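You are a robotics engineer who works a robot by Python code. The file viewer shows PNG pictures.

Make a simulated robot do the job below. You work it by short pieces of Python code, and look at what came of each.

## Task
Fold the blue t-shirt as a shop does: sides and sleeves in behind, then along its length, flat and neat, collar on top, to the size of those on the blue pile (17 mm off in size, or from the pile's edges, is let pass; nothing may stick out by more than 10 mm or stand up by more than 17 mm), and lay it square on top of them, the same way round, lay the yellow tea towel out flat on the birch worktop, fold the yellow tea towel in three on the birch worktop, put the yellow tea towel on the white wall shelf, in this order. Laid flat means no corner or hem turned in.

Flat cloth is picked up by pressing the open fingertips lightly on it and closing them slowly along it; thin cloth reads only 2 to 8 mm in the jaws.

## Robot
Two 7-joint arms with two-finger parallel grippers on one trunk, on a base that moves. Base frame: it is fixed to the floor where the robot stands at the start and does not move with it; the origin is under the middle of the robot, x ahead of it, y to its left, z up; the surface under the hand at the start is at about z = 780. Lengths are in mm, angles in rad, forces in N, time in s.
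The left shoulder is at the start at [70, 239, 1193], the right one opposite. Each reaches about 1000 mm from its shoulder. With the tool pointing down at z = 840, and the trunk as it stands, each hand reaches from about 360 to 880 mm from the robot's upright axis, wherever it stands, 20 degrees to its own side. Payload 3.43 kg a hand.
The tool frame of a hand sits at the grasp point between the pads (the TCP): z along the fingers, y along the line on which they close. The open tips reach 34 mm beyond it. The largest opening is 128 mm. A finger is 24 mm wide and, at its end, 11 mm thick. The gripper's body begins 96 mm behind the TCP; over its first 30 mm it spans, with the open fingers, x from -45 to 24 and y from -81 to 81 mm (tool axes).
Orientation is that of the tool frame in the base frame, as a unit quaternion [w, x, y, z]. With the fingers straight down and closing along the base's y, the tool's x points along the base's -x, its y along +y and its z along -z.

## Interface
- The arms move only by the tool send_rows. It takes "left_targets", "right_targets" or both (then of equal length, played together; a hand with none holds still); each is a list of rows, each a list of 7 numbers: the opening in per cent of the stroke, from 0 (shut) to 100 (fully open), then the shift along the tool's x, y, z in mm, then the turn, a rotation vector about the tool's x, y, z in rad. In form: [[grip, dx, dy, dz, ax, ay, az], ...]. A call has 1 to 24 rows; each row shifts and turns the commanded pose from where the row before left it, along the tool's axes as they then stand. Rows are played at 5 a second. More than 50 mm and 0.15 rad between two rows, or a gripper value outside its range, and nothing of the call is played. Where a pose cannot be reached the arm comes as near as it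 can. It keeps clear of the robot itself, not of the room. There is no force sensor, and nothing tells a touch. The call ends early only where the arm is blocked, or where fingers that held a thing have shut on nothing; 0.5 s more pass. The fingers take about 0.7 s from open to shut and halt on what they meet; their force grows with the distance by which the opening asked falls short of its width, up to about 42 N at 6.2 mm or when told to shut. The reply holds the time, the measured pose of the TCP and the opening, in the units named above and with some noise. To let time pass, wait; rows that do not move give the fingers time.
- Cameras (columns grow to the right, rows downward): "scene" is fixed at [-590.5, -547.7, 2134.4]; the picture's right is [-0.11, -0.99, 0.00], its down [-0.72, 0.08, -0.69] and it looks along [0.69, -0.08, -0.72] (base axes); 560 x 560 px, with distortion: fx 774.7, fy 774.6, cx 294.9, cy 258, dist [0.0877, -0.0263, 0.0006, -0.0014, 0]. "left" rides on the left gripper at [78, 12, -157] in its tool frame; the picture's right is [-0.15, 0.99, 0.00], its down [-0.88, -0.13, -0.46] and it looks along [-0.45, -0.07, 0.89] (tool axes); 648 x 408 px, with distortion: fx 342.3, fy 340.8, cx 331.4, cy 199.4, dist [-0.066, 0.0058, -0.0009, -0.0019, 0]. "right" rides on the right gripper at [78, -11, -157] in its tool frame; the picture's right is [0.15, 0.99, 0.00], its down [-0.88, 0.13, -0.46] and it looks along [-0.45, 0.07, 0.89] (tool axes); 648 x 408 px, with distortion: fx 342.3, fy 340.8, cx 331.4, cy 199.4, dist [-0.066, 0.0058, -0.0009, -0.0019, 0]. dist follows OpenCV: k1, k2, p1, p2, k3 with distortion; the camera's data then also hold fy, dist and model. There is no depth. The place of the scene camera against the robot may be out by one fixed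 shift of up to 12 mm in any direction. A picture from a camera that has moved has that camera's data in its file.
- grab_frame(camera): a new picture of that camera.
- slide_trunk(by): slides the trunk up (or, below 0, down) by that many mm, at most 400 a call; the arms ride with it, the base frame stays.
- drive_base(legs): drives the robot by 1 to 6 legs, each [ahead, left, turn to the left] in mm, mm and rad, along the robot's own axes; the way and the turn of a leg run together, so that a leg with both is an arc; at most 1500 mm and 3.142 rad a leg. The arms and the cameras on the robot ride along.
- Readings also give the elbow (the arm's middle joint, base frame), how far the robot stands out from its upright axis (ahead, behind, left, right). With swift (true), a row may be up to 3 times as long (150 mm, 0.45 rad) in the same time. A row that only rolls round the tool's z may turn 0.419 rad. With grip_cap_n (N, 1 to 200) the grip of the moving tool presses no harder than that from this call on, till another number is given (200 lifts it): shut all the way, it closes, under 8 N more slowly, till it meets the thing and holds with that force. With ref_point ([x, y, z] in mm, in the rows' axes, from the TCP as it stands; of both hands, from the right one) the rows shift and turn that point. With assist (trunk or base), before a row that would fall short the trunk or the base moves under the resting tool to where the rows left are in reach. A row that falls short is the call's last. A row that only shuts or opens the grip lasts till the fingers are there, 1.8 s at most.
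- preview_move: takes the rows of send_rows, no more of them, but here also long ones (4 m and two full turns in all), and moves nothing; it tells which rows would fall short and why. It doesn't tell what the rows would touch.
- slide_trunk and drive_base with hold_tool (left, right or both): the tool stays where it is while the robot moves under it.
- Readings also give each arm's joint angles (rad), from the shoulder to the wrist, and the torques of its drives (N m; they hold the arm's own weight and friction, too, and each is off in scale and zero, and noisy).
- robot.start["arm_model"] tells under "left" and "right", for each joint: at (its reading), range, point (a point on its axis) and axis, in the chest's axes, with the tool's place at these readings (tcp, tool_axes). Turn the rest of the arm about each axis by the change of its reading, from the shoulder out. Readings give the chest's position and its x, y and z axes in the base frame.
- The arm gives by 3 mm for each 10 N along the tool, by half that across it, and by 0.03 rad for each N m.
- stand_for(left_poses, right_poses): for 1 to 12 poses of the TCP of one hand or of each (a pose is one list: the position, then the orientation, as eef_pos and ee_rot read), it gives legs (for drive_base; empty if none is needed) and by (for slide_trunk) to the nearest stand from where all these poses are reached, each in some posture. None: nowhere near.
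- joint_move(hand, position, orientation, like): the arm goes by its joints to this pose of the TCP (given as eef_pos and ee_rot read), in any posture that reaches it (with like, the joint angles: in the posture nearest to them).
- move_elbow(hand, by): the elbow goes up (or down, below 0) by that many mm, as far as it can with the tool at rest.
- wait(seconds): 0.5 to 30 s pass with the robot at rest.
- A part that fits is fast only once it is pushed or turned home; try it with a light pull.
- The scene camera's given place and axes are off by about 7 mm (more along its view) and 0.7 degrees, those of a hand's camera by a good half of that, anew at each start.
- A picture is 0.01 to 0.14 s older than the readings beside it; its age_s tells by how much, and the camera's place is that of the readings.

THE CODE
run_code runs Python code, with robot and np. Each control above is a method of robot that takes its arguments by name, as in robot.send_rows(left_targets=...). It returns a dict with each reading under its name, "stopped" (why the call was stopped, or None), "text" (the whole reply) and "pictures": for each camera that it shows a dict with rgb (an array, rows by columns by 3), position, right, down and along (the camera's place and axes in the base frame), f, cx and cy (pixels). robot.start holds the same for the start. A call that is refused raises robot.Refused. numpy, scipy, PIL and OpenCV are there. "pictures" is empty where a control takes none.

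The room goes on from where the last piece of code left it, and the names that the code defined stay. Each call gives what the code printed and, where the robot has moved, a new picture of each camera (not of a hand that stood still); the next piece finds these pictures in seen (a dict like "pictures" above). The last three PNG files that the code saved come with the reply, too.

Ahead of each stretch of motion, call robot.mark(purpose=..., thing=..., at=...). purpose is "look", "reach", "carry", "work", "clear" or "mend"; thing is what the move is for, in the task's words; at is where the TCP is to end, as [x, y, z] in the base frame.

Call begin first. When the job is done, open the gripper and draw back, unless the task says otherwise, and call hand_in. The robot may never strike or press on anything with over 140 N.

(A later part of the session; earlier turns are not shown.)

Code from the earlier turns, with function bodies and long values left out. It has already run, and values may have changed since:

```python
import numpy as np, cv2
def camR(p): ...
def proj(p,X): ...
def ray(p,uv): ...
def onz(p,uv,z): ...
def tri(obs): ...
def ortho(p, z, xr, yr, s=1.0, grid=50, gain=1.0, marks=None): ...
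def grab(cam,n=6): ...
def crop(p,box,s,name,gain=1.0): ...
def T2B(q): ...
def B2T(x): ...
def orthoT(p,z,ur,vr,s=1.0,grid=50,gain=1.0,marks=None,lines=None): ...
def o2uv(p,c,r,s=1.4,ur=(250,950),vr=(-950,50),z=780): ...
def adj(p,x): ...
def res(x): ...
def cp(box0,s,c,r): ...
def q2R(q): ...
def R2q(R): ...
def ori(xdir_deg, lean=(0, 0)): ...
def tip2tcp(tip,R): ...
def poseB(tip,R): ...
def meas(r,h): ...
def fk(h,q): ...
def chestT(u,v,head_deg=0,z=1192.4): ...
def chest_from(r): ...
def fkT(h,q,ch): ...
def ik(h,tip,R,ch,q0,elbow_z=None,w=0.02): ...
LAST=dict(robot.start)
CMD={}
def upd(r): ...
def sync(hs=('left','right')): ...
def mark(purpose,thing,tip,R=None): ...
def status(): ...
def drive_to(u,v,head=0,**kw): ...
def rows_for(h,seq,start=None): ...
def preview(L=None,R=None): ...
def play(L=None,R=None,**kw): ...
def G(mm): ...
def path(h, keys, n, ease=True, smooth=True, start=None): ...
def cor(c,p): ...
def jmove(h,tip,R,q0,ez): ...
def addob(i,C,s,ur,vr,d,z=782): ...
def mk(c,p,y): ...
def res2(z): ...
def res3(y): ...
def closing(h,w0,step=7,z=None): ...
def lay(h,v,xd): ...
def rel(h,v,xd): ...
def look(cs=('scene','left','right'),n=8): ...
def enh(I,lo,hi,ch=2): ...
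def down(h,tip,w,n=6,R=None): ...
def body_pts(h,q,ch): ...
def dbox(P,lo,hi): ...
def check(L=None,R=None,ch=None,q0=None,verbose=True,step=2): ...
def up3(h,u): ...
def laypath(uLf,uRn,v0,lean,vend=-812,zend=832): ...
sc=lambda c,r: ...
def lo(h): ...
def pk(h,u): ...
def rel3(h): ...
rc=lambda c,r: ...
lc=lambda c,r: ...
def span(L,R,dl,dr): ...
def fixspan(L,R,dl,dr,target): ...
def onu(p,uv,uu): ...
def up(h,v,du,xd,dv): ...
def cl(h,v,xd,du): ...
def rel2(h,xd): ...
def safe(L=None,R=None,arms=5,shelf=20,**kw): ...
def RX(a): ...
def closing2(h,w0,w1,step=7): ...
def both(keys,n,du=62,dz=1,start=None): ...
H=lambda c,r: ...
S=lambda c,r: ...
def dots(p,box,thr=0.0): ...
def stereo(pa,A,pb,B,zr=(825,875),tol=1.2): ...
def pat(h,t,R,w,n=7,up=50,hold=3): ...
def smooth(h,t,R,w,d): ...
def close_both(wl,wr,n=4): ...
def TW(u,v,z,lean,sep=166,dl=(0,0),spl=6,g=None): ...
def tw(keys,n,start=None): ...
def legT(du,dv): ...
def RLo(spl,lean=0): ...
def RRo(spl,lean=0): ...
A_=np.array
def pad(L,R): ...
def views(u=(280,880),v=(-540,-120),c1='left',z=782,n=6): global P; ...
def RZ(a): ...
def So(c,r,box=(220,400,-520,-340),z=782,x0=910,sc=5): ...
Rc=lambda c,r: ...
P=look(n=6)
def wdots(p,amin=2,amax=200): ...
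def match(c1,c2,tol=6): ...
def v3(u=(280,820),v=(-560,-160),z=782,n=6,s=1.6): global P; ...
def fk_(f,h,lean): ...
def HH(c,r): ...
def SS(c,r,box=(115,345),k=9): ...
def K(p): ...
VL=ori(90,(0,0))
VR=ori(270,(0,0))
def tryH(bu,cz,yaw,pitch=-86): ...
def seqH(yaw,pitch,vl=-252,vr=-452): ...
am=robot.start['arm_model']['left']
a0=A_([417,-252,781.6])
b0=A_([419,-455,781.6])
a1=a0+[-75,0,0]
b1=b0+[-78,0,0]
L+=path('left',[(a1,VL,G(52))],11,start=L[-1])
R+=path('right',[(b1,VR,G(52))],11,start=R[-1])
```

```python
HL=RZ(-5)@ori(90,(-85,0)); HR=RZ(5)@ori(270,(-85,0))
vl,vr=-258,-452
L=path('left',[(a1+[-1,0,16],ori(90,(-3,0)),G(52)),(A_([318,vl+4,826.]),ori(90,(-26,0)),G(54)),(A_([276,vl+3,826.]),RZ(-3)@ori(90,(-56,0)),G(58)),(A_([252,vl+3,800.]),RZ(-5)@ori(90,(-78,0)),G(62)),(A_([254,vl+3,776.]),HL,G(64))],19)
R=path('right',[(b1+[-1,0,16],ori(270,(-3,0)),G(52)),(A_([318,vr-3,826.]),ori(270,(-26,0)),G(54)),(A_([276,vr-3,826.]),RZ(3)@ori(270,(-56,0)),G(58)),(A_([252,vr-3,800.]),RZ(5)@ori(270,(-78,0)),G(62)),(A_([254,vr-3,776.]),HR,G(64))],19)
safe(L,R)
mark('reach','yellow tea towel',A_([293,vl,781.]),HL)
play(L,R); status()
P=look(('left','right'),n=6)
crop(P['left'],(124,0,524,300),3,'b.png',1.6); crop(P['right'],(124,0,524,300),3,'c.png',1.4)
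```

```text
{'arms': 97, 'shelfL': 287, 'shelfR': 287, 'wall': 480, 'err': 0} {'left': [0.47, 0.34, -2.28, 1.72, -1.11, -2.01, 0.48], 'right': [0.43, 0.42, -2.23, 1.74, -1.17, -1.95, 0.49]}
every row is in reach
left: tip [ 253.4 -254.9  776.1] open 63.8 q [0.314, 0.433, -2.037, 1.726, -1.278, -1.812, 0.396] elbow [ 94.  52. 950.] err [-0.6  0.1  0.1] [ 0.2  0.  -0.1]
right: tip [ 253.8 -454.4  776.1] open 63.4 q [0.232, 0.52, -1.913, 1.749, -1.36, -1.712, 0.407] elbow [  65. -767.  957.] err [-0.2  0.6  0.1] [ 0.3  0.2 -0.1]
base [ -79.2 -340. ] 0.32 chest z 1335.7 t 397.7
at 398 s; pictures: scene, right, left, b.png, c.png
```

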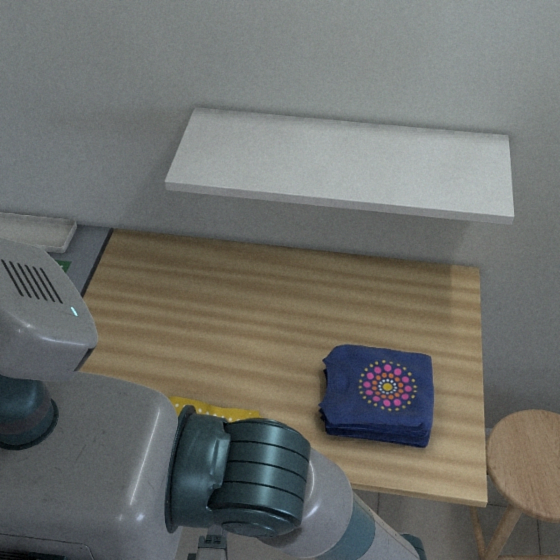

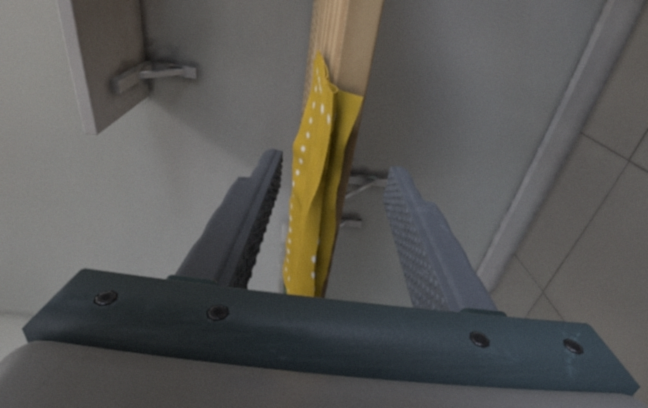

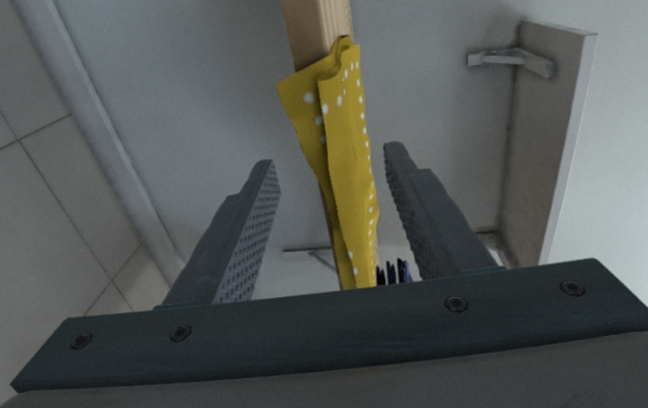

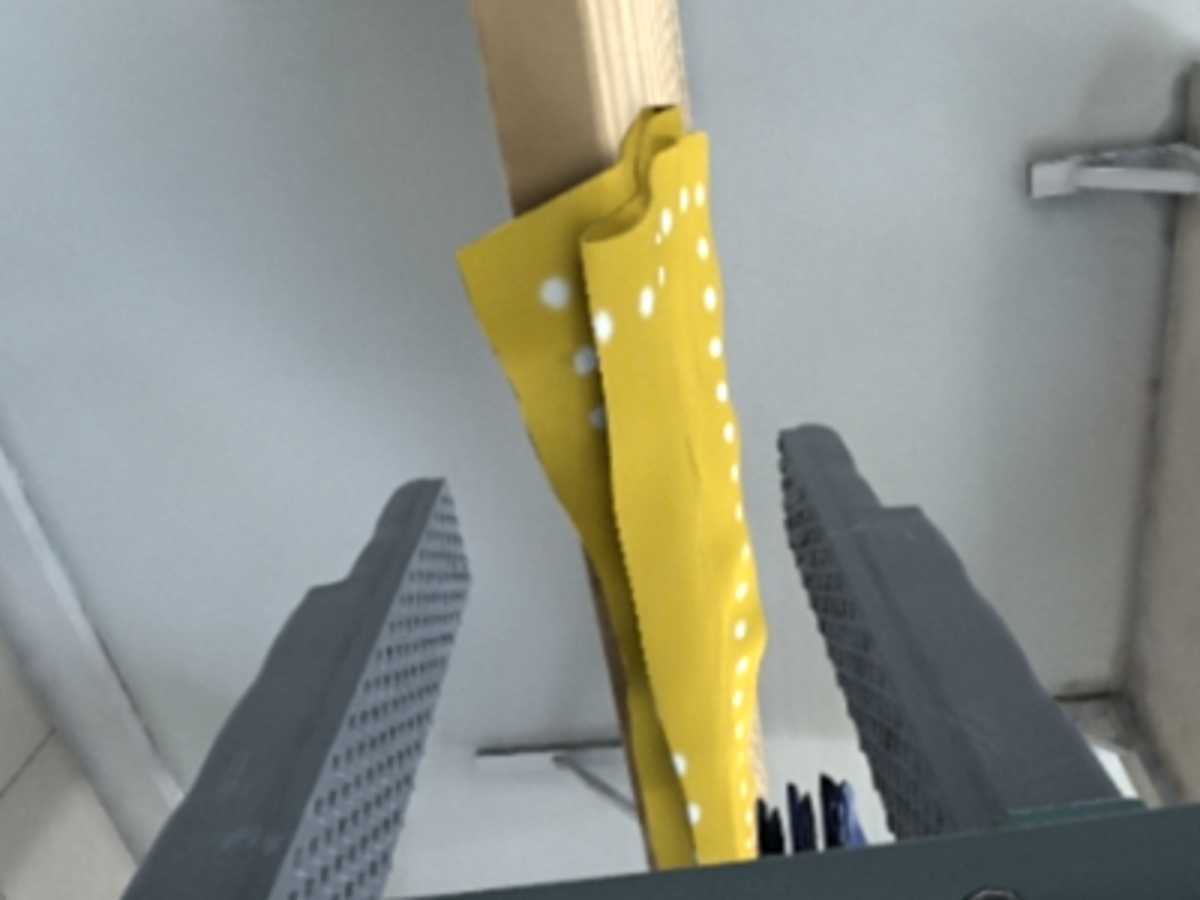

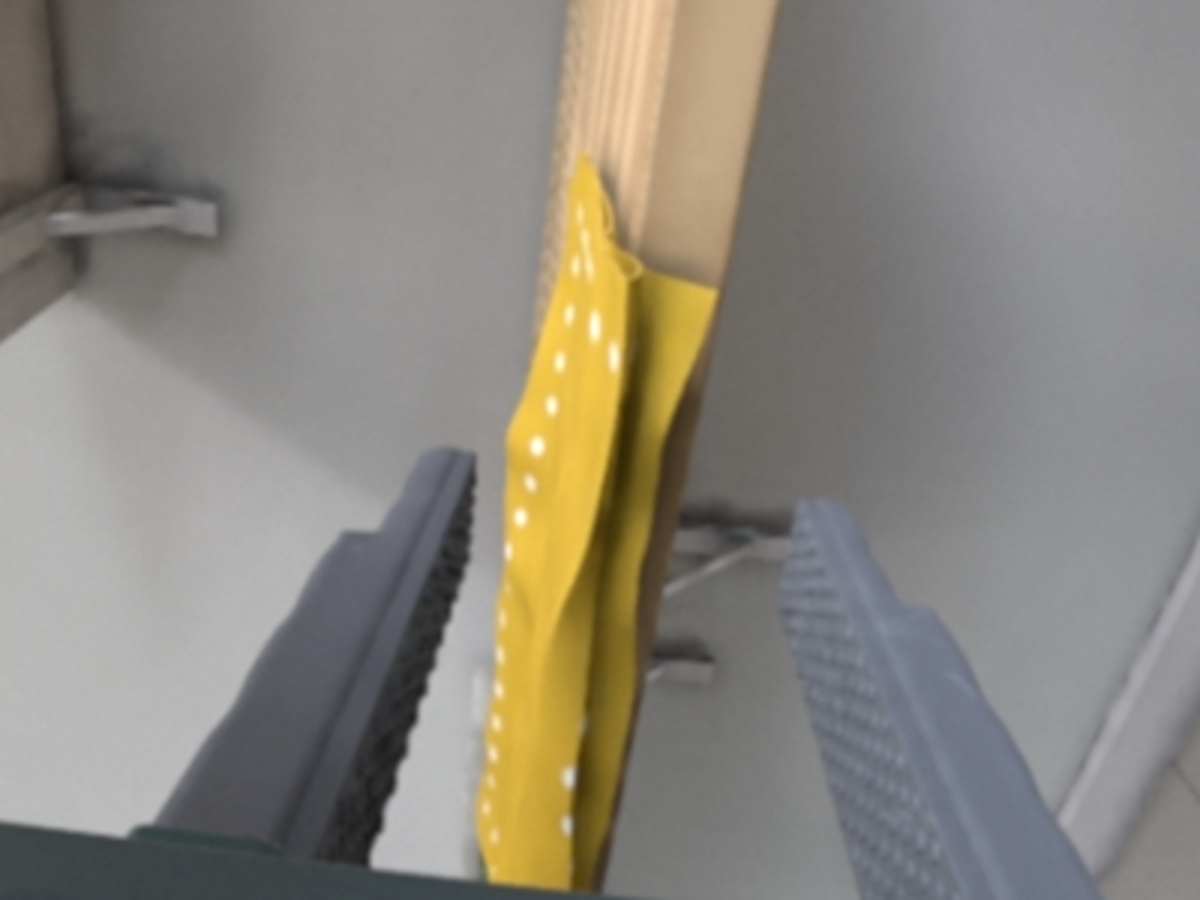

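```python
def C3(c,r): return (124+(c+.5)/3-.5,(r+.5)/3-.5)
def rayT(c,px):
    o=B2T(P[c]['position']); d=B2T(P[c]['position']+np.ravel(ray(P[c],px)))-o; return o,d
def atu(c,px,us):
    o,d=rayT(c,px); return [(o+d*(u_-o[0])/d[0]).round(0).tolist() for u_ in us]
print('cam',B2T(P['left']['position']).round(0),B2T(P['right']['position']).round(0))
for nm,px in (('corner',(457,254)),('h1',(495,355)),('h2',(535,450)),('h3',(580,540)),('h4',(612,640)),('h5',(635,750)),('fold c',(582,240)),('fold',(608,450)),('fold2',(625,560)),('tbl top',(590,60)),('tbl bot',(490,100))):
    print('L',nm,atu('left',C3(*px),(275,290,300)))
for nm,px in (('corner',(718,290)),('h1',(690,370)),('h2',(665,445)),('h3',(645,540)),('h4',(636,640)),('fold c',(640,268)),('fold',(612,450)),('tbl top',(660,100)),('tbl bot',(758,100))):
    print('R',nm,atu('right',C3(*px),(275,290,300)))
o,d=rayT('left',C3(457,254)); o2=A_([355,-173,974.]); d2=A_([278,-202,786.])-o2
s=np.linalg.lstsq(np.c_[d,-d2],o2-o,rcond=None)[0]; print('left corner',(o+d*s[0]).round(0),(o2+d2*s[1]).round(0))
```

```text
cam [  73. -162.  804.] [  72. -551.  808.]
L corner [[275.0, -206.0, 749.0], [290.0, -210.0, 745.0], [300.0, -212.0, 742.0]]
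L h1 [[275.0, -228.0, 752.0], [290.0, -233.0, 748.0], [300.0, -236.0, 745.0]]
L h2 [[275.0, -250.0, 756.0], [290.0, -256.0, 752.0], [300.0, -261.0, 750.0]]
L h3 [[275.0, -273.0, 761.0], [290.0, -281.0, 758.0], [300.0, -287.0, 756.0]]
L h4 [[275.0, -302.0, 764.0], [290.0, -312.0, 761.0], [300.0, -319.0, 759.0]]
L h5 [[275.0, -337.0, 765.0], [290.0, -350.0, 762.0], [300.0, -359.0, 760.0]]
L fold c [[275.0, -207.0, 774.0], [290.0, -211.0, 772.0], [300.0, -213.0, 770.0]]
L fold [[275.0, -252.0, 772.0], [290.0, -258.0, 769.0], [300.0, -263.0, 768.0]]
L fold2 [[275.0, -280.0, 771.0], [290.0, -288.0, 768.0], [300.0, -294.0, 767.0]]
L tbl top [[275.0, -176.0, 781.0], [290.0, -177.0, 779.0], [300.0, -178.0, 778.0]]
L tbl bot [[275.0, -180.0, 762.0], [290.0, -181.0, 758.0], [300.0, -182.0, 756.0]]
R corner [[275.0, -499.0, 766.0], [290.0, -495.0, 763.0], [300.0, -493.0, 761.0]]
R h1 [[275.0, -482.0, 769.0], [290.0, -477.0, 766.0], [300.0, -474.0, 764.0]]
R h2 [[275.0, -465.0, 771.0], [290.0, -458.0, 768.0], [300.0, -454.0, 767.0]]
R h3 [[275.0, -441.0, 772.0], [290.0, -433.0, 769.0], [300.0, -428.0, 767.0]]
R h4 [[275.0, -413.0, 770.0], [290.0, -403.0, 767.0], [300.0, -397.0, 765.0]]
R fold c [[275.0, -502.0, 782.0], [290.0, -498.0, 780.0], [300.0, -495.0, 779.0]]
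R fold [[275.0, -462.0, 782.0], [290.0, -456.0, 780.0], [300.0, -451.0, 779.0]]
R tbl top [[275.0, -532.0, 783.0], [290.0, -531.0, 782.0], [300.0, -530.0, 780.0]]
R tbl bot [[275.0, -535.0, 766.0], [290.0, -534.0, 762.0], [300.0, -533.0, 760.0]]
left corner [ 265. -204.  752.] [ 264. -207.  752.]
at 398 s; pictures: none, as the robot has not moved
```

```python
def scoop(h,v,R,z0):
    s=path(h,[(A_([280,v,z0]),R,G(54)),(A_([297,v,z0]),R,G(52))],5)
    s+=[(A_([296,v,z0+9]),R,G(52)),(A_([293.5,v,790.]),R,G(50)),(A_([291,v,796.]),R,G(46)),(A_([290,v,798.]),R,G(39)),(A_([293,v,796.]),R,G(31)),(A_([296,v,792.]),R,G(23)),(A_([296,v,788.5]),R,G(16))]
    return s
L=scoop('left',vl,HL,772.); R=scoop('right',vr,HR,777.)
safe(L,R)
play(L,R); status()
P=look(('left','right'),n=6)
crop(P['left'],(124,0,524,300),3,'b.png',1.6); crop(P['right'],(124,0,524,300),3,'c.png',1.4)
```

```text
{'arms': 127, 'shelfL': 502, 'shelfR': 502, 'wall': 608, 'err': 0} {'left': [0.38, 0.44, -2.0, 1.76, -1.22, -1.76, 0.38], 'right': [0.3, 0.53, -1.88, 1.78, -1.3, -1.66, 0.39]}
every row is in reach
left: tip [ 295.7 -257.   788.8] open 16.5 q [0.314, 0.469, -1.908, 1.765, -1.276, -1.691, 0.353] elbow [ 96.  64. 956.] err [-0.3  1.   0.3] [0.2 0.1 0. ]
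right: tip [ 296.2 -451.6  788.8] open 16.3 q [0.295, 0.531, -1.881, 1.785, -1.302, -1.667, 0.386] elbow [  89. -771.  965.] err [0.2 0.4 0.3] [ 0.2  0.  -0.1]
base [ -79.2 -340. ] 0.32 chest z 1335.7 t 400.7
at 401 s; pictures: scene, right, left, b.png, c.png
```

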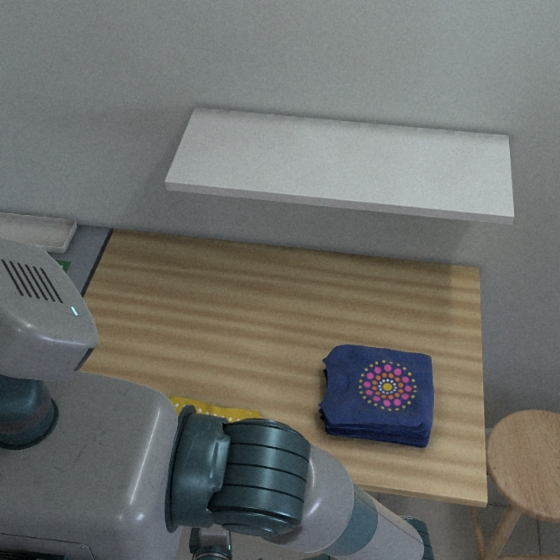

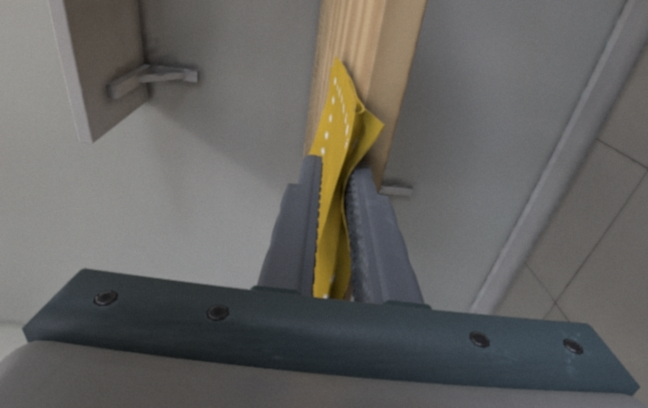

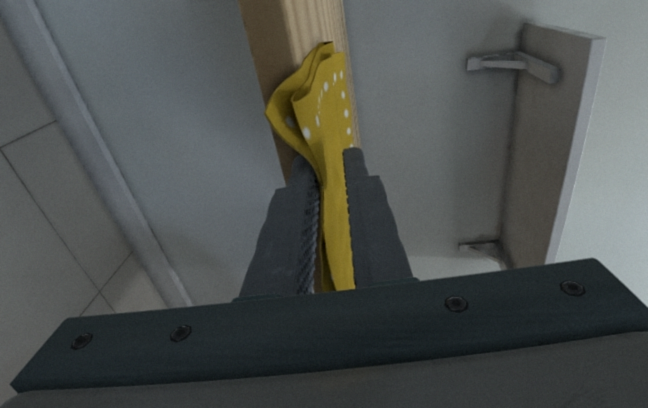

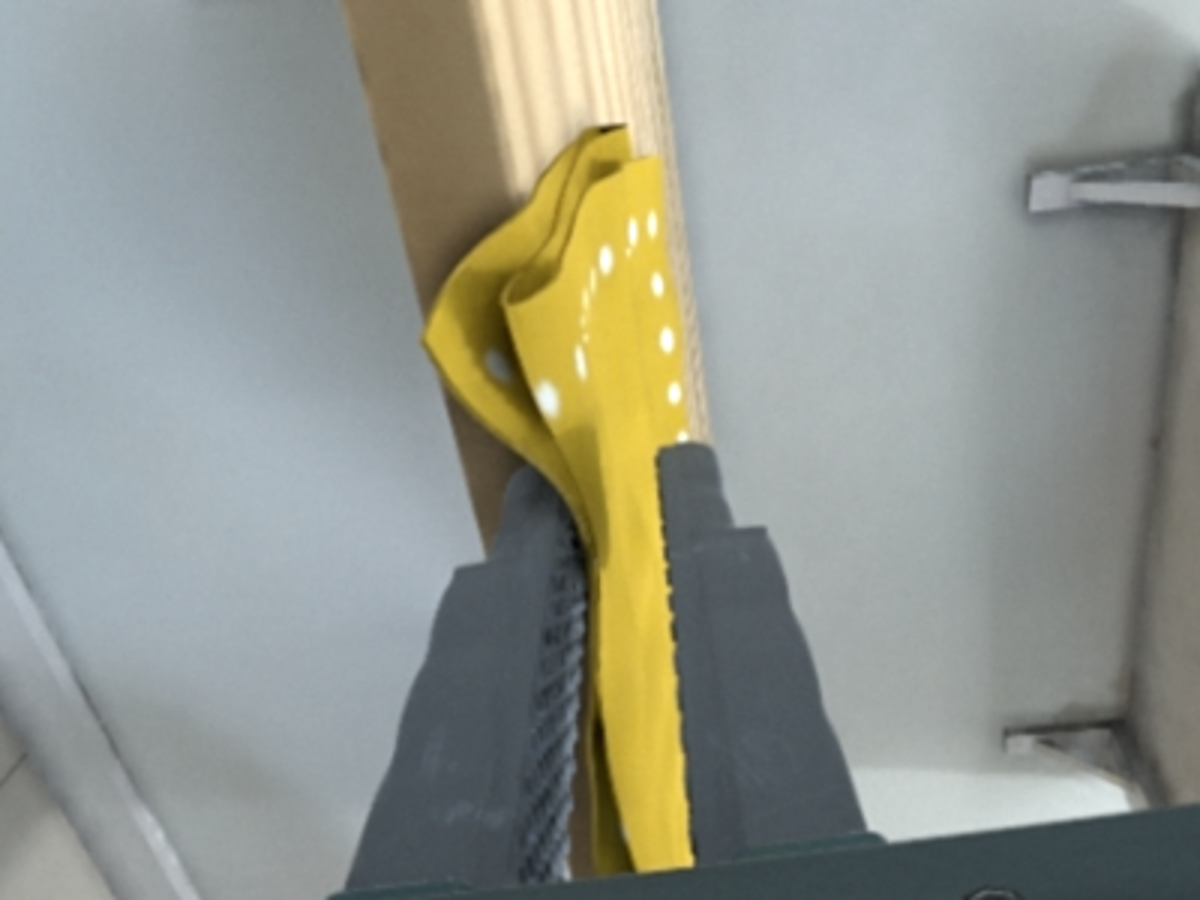

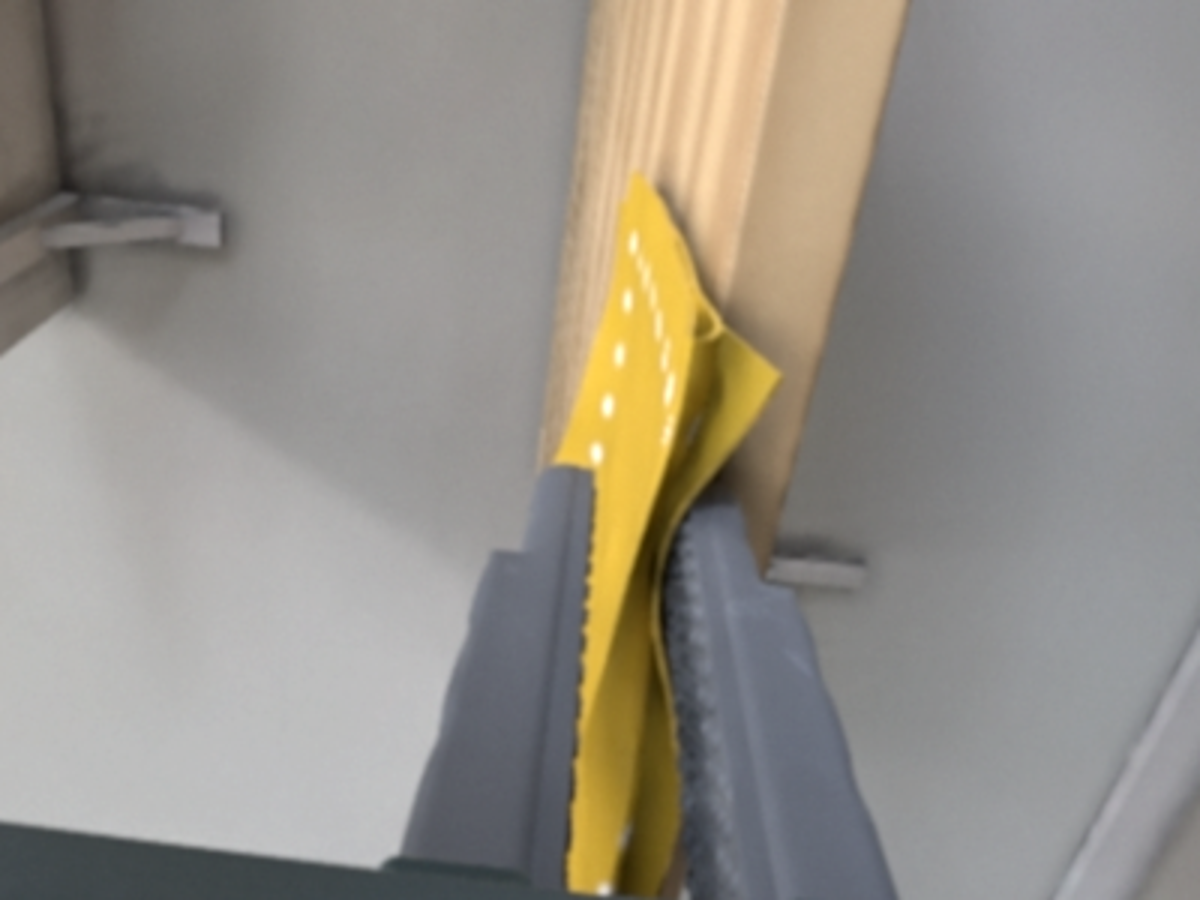

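```python
L=[(A_([296,vl,786.]),HL,G(10)),(A_([296,vl,784.]),HL,0),(A_([296,vl,783.6]),HL,0)]
R=[(A_([296,vr,786.]),HR,G(10)),(A_([296,vr,784.]),HR,0),(A_([296,vr,783.6]),HR,0)]
play(L,R); status()
def RY(d):
    d=np.radians(d); return np.array([[np.cos(d),0,np.sin(d)],[0,1,0],[-np.sin(d),0,np.cos(d)]])
print((RY(25)@HL)[:,2].round(2))
def hk(u_,dv,z,p,sp=0): return ((A_([u_,vl+dv+sp/2,z]),RY(p+85)@HL,0),(A_([u_,vr+dv-sp/2,z]),RY(p+85)@HR,0))
def two(keys,n,start=None):
    ks=[hk(*k) for k in keys]; s=hk(*start) if start else (None,None)
    return path('left',[k[0] for k in ks],n,start=s[0]),path('right',[k[1] for k in ks],n,start=s[1])
La,Ra=two([(302,0,805,-82,1),(345,0,875,-70,1),(430,-15,970,-60,1),(520,-70,1150,-58,1),(580,-110,1310,-58,1),(680,-130,1345,-58,1),(872,-135,1325,-58,1)],40)
Lb,Rb=two([(840,-135,1297,-57,1),(780,-135,1243,-54,1),(720,-135,1183,-50,1)],12,start=(872,-135,1325,-58,1))
for cz in (1336,1400,1460):
    print(cz); check(La[12:]+Lb,Ra[12:]+Rb,ch=chestT(-79,-340,0.3,cz),step=1)
    check(Lb[:1],Rb[:1],ch=chestT(-79,-340,0.3,cz),step=1)
print(preview(La[1::2]+Lb[2::3],Ra[1::2]+Rb[2::3]))
```

```text
left: tip [ 295.1 -257.8  784. ] open 2.9 q [0.309, 0.464, -1.906, 1.749, -1.276, -1.688, 0.363] elbow [ 94.  62. 955.] err [-0.9  0.2  0.4] [0.2 0.1 0. ]
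right: tip [ 295.9 -452.   783.5] open 2.9 q [0.291, 0.527, -1.881, 1.766, -1.304, -1.663, 0.398] elbow [  88. -769.  963.] err [-0.1  0.  -0.1] [ 0.2  0.  -0.1]
base [ -79.2 -340. ] 0.32 chest z 1335.7 t 401.7
[ 0.86 -0.09 -0.5 ]
1336
{'arms': 57, 'shelfL': 9, 'shelfR': 9, 'wall': 31, 'err': 14} {'left': [1.31, 0.13, -1.15, 1.56, 0.49, -1.55, -0.45], 'right': [0.97, -0.39, 0.55, 1.82, -0.31, -1.73, -2.17]}
{'arms': 128, 'shelfL': 144, 'shelfR': 144, 'wall': 38, 'err': 0} {'left': [1.49, -0.09, -0.88, 0.91, 0.39, -1.25, -0.85], 'right': [1.41, 0.48, -0.85, 1.24, 0.73, -1.21, -1.07]}
1400
{'arms': 128, 'shelfL': 9, 'shelfR': 9, 'wall': 31, 'err': 0} {'left': [1.17, 0.12, -1.12, 1.55, 0.37, -1.5, -0.48], 'right': [1.29, 0.82, -1.29, 1.81, 0.71, -1.12, -0.53]}
{'arms': 128, 'shelfL': 144, 'shelfR': 144, 'wall': 38, 'err': 0} {'left': [1.4, -0.05, -0.96, 0.97, 0.37, -1.2, -0.77], 'right': [1.35, 0.53, -0.96, 1.29, 0.73, -1.1, -0.98]}
1460
{'arms': 128, 'shelfL': 9, 'shelfR': 9, 'wall': 31, 'err': 0} {'left': [1.12, 0.14, -1.2, 1.52, 0.32, -1.41, -0.43], 'right': [1.24, 0.82, -1.39, 1.78, 0.61, -1.02, -0.45]}
{'arms': 128, 'shelfL': 144, 'shelfR': 144, 'wall': 38, 'err': 0} {'left': [1.34, -0.03, -1.03, 0.99, 0.35, -1.13, -0.7], 'right': [1.32, 0.57, -1.09, 1.3, 0.71, -0.98, -0.88]}
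right hand would fall short: row 7, 8, 9, 10, 11, 12, 13, 14 (row 7: joint 4 at its end (1 is at the shoulder); short by 24.0 mm and 0.0 rad; another posture of the arm reaches the last pose; with assist the robot looks for a place from which the rows are in reach)
at 402 s; pictures: scene, right, left
```

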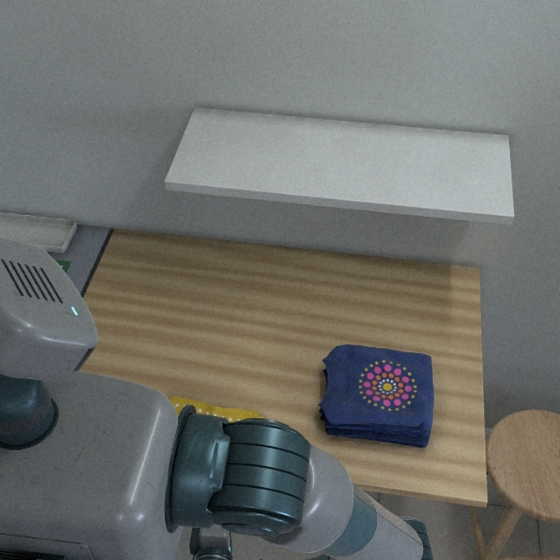

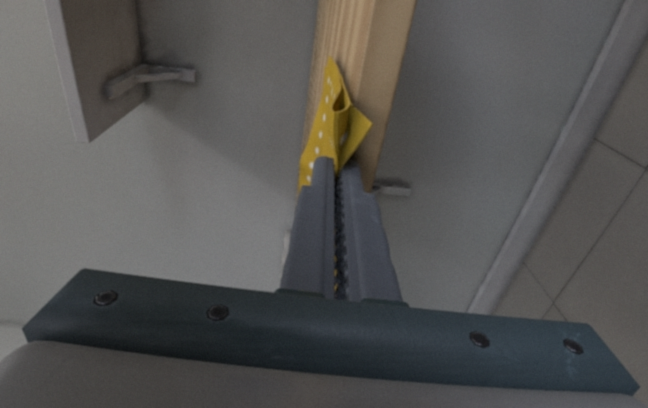

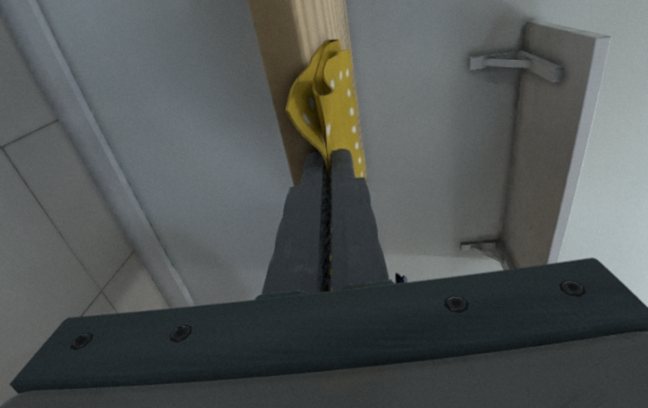

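```python
La,Ra=two([(299,0,800,-83,0.5),(335,0,858,-73,1),(410,-5,925,-62,1),(500,-20,965,-58,1),(585,-40,990,-58,1)],20)
Lc,Rc=two([(590,-100,1250,-58,1),(615,-125,1325,-58,1),(700,-135,1345,-58,1),(800,-135,1338,-58,1),(868,-135,1325,-58,1)],24,start=(585,-40,1110,-58,1))
check(Lc,Rc,ch=chestT(-79,-340,0.3,1456),step=1)
safe(La,Ra)
mark('carry','yellow tea towel',A_([720,vl-135,1183.]),RY(35)@HL)
play(La,Ra); status()
z0=LAST['chest position'][2]
upd(robot.slide_trunk(by=120))
dz=LAST['chest position'][2]-z0; print(dz)
for h in ('left','right'): CMD[h]=(CMD[h][0]+[0,0,dz],CMD[h][1])
status()
P=look(n=6)
crop(P['left'],(124,0,524,300),3,'b.png',1.6); crop(P['right'],(124,0,524,300),3,'c.png',1.4); crop(P['scene'],(90,130,330,330),4,'a.png',1.4)
```

```text
{'arms': 128, 'shelfL': 72, 'shelfR': 72, 'wall': 35, 'err': 0} {'left': [1.4, -0.01, -1.16, 0.97, 0.45, -1.1, -0.63], 'right': [1.48, 0.61, -1.37, 1.29, 0.81, -0.87, -0.75]}
{'arms': 127, 'shelfL': 140, 'shelfR': 140, 'wall': 318, 'err': 0} {'left': [0.92, 0.45, -1.39, 2.05, 0.01, -1.5, -0.18], 'right': [0.95, 0.73, -1.42, 2.15, 0.05, -1.33, -0.12]}
every row is in reach
left: tip [ 584.9 -297.9  989.8] open 2.9 q [0.906, 0.454, -1.372, 2.07, -0.005, -1.517, -0.188] elbow [ 302.   58. 1095.] err [-0.1 -0.4 -0.2] [ 0.1 -0.   0. ]
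right: tip [ 585.  -492.8  990.6] open 2.9 q [0.922, 0.731, -1.386, 2.169, 0.042, -1.347, -0.145] elbow [ 261. -842. 1136.] err [-0.  -0.3  0.6] [ 0.4 -0.1 -0.1]
base [ -79.2 -340. ] 0.32 chest z 1336.0 t 406.4
119.40000000000009
left: tip [ 585.  -297.7 1108.8] open 2.9 q [0.909, 0.456, -1.377, 2.072, -0.003, -1.517, -0.185] elbow [ 303.   59. 1216.] err [ 0.  -0.2 -0.6] [ 0.   0.1 -0. ]
right: tip [ 585.2 -493.1 1109.1] open 2.9 q [0.935, 0.733, -1.403, 2.169, 0.042, -1.346, -0.131] elbow [ 263. -843. 1258.] err [ 0.2 -0.6 -0.3] [ 0.4 -0.1 -0.1]
base [ -79.2 -340. ] 0.32 chest z 1455.4 t 408.9
at 409 s; pictures: scene, right, left, b.png, c.png, a.png
```

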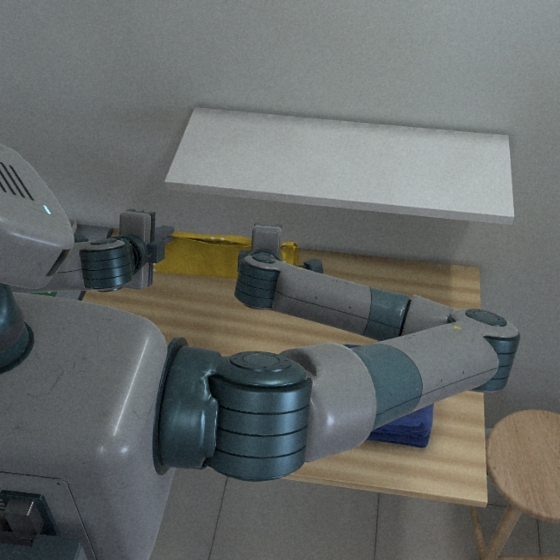

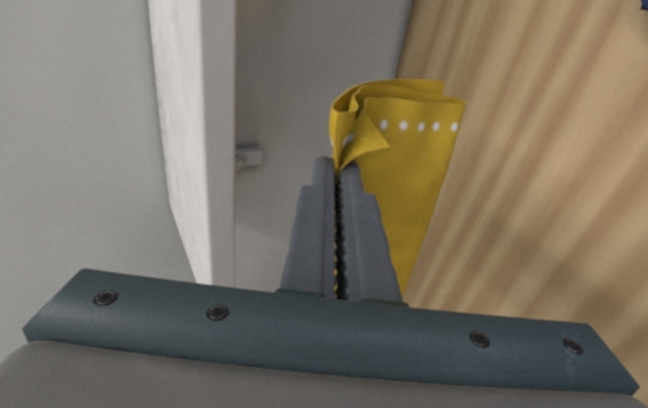

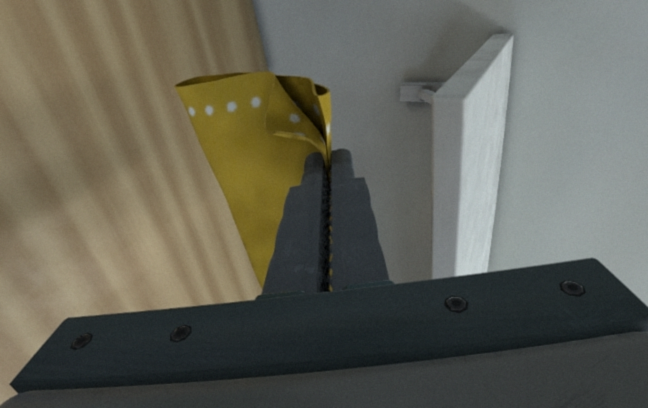

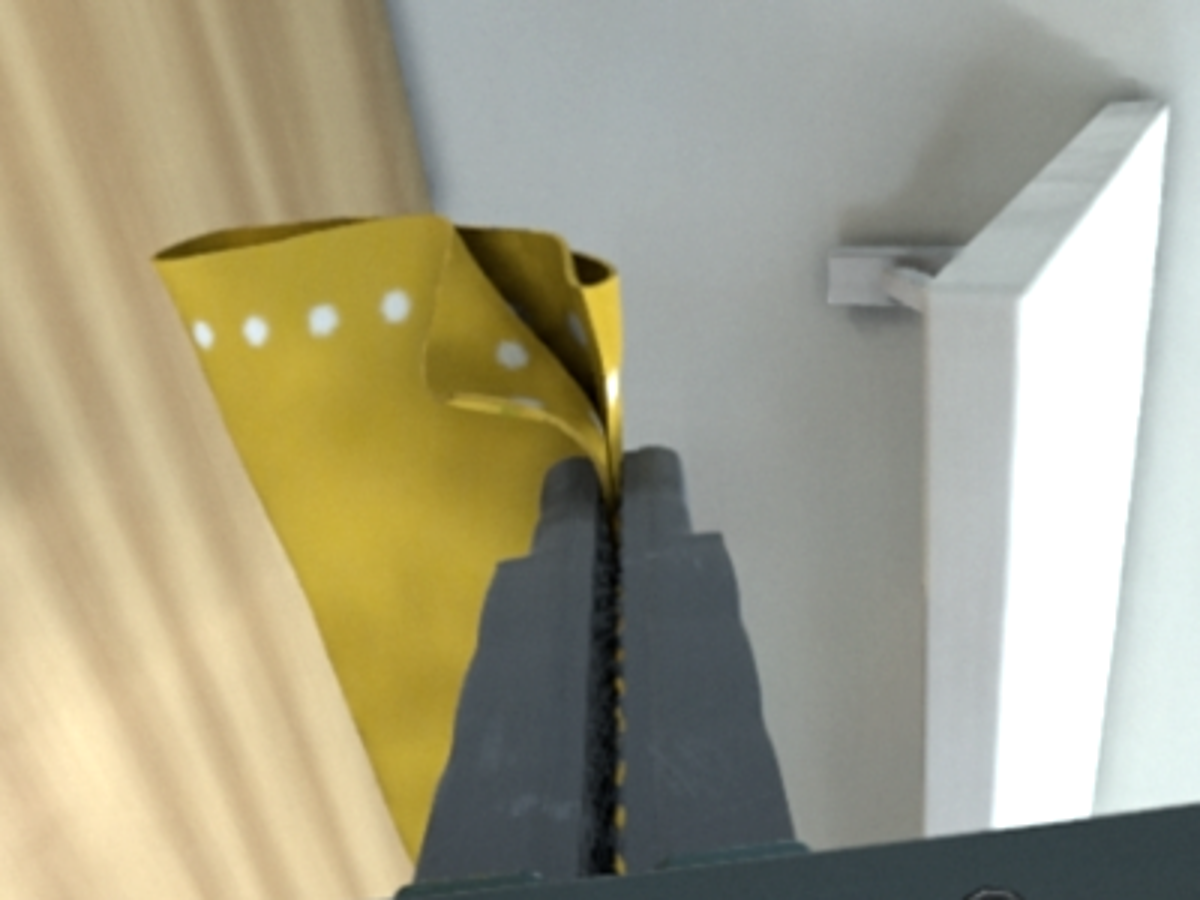

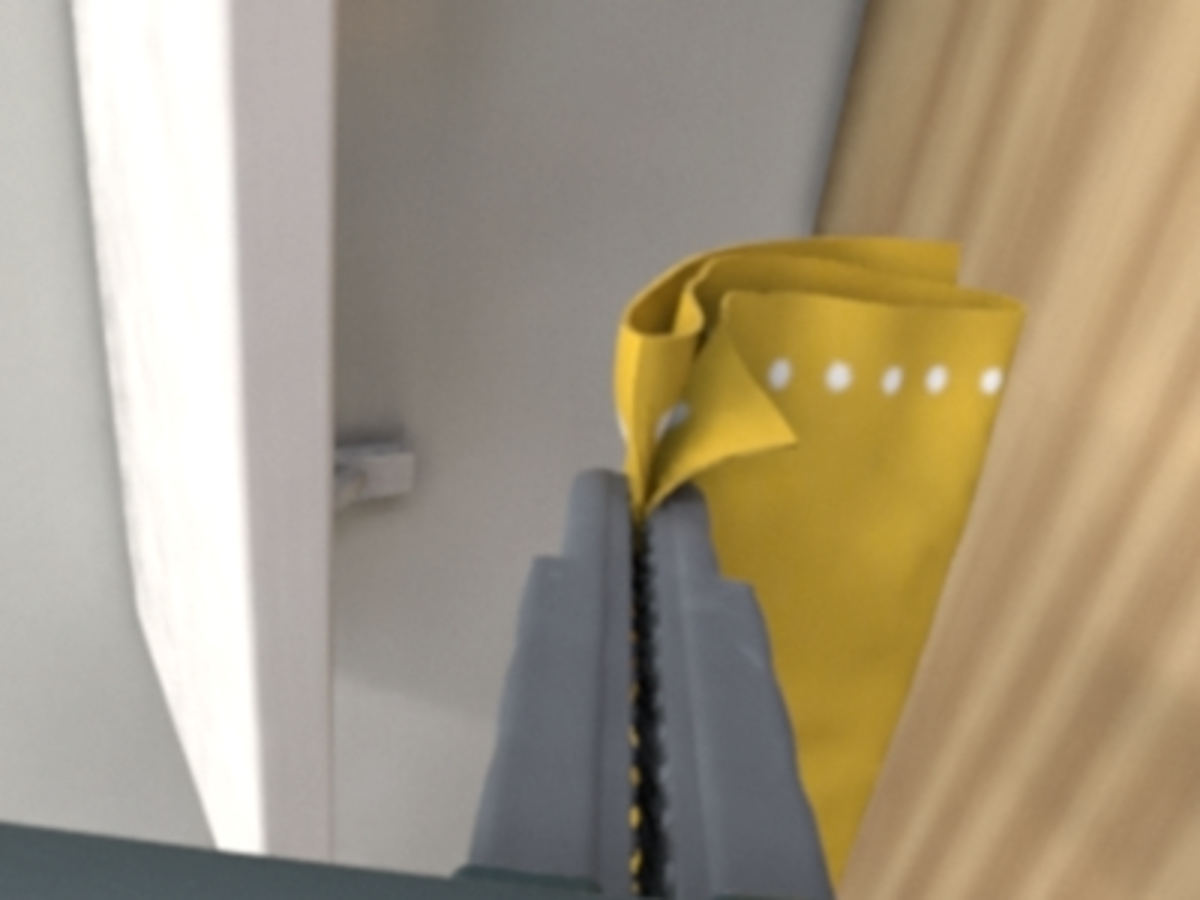

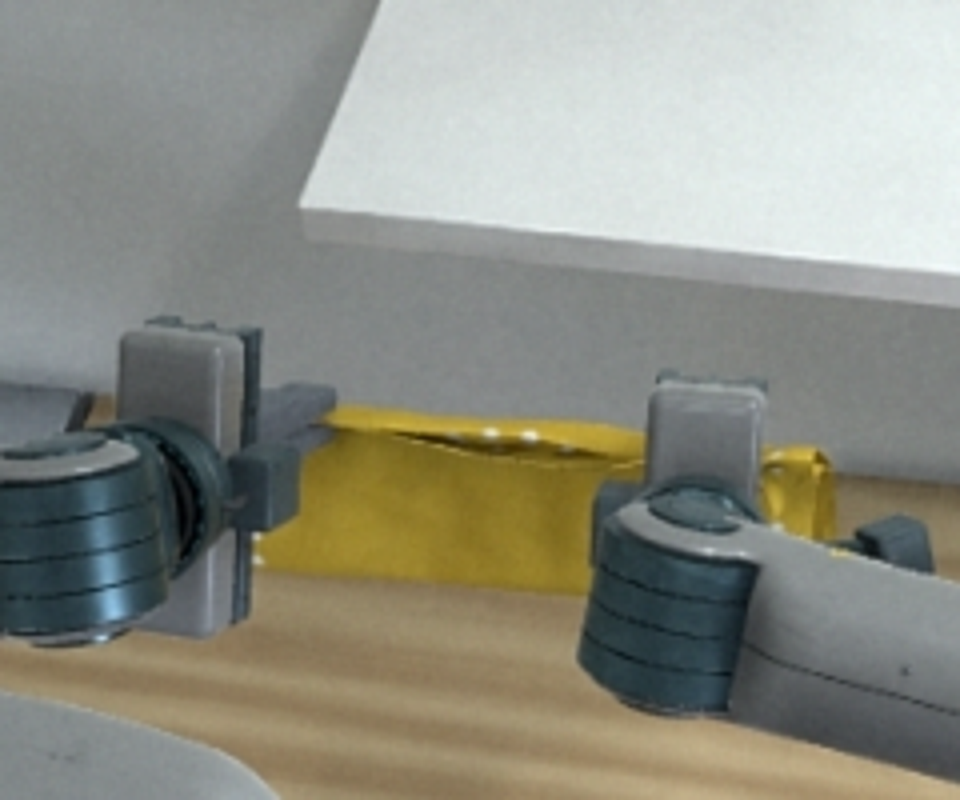

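```python
for c,nm,px,vv in (('left','fold',(155,258),-243),('right','fold',(1025,305),-532),('right','top',(957,243),-540),('left','corner',(448,402),-255),('right','corner',(797,443),-530)):
    o,d=rayT(c,C3(*px)); print(c,nm,[(o+d*(u_-o[0])/d[0]).round(0).tolist() for u_ in (575,590,600,610)])
Lc,Rc=two([(590,-95,1250,-58,1),(615,-122,1325,-58,1),(700,-133,1343,-58,1),(800,-135,1338,-58,1),(872,-135,1326,-58,1)],24)
safe(Lc,Rc)
play(Lc,Rc); status()
P=look(n=6)
crop(P['left'],(24,0,524,300),3,'b.png',1.3); crop(P['right'],(124,0,624,300),3,'c.png',1.2); crop(P['scene'],(150,20,420,220),4,'a.png',1.2)
```

```text
left fold [[575.0, -244.0, 1003.0], [590.0, -248.0, 980.0], [600.0, -251.0, 964.0], [610.0, -254.0, 949.0]]
right fold [[575.0, -541.0, 1026.0], [590.0, -536.0, 1005.0], [600.0, -532.0, 991.0], [610.0, -529.0, 977.0]]
right top [[575.0, -554.0, 1054.0], [590.0, -550.0, 1036.0], [600.0, -547.0, 1024.0], [610.0, -545.0, 1012.0]]
left corner [[575.0, -273.0, 1080.0], [590.0, -280.0, 1065.0], [600.0, -285.0, 1055.0], [610.0, -290.0, 1045.0]]
right corner [[575.0, -514.0, 1083.0], [590.0, -506.0, 1068.0], [600.0, -500.0, 1058.0], [610.0, -495.0, 1048.0]]
{'arms': 128, 'shelfL': 72, 'shelfR': 72, 'wall': 31, 'err': 0} {'left': [1.4, -0.01, -1.11, 0.96, 0.42, -1.1, -0.67], 'right': [1.41, 0.58, -1.22, 1.27, 0.77, -0.92, -0.83]}
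every row is in reach
left: tip [ 872.5 -393.2 1325.7] open 2.9 q [1.382, -0.007, -1.091, 0.998, 0.401, -1.127, -0.67] elbow [ 408. -133. 1392.] err [ 0.5 -0.7 -0.3] [ 0.1 -0.   0. ]
right: tip [ 872.1 -587.6 1326.7] open 2.9 q [1.4, 0.583, -1.199, 1.3, 0.756, -0.944, -0.819] elbow [ 358. -790. 1405.] err [ 0.1 -0.1  0.7] [ 0.4 -0.  -0.1]
base [ -79.2 -340. ] 0.32 chest z 1457.0 t 415.5
at 416 s; pictures: scene, right, left, b.png, c.png, a.png
```

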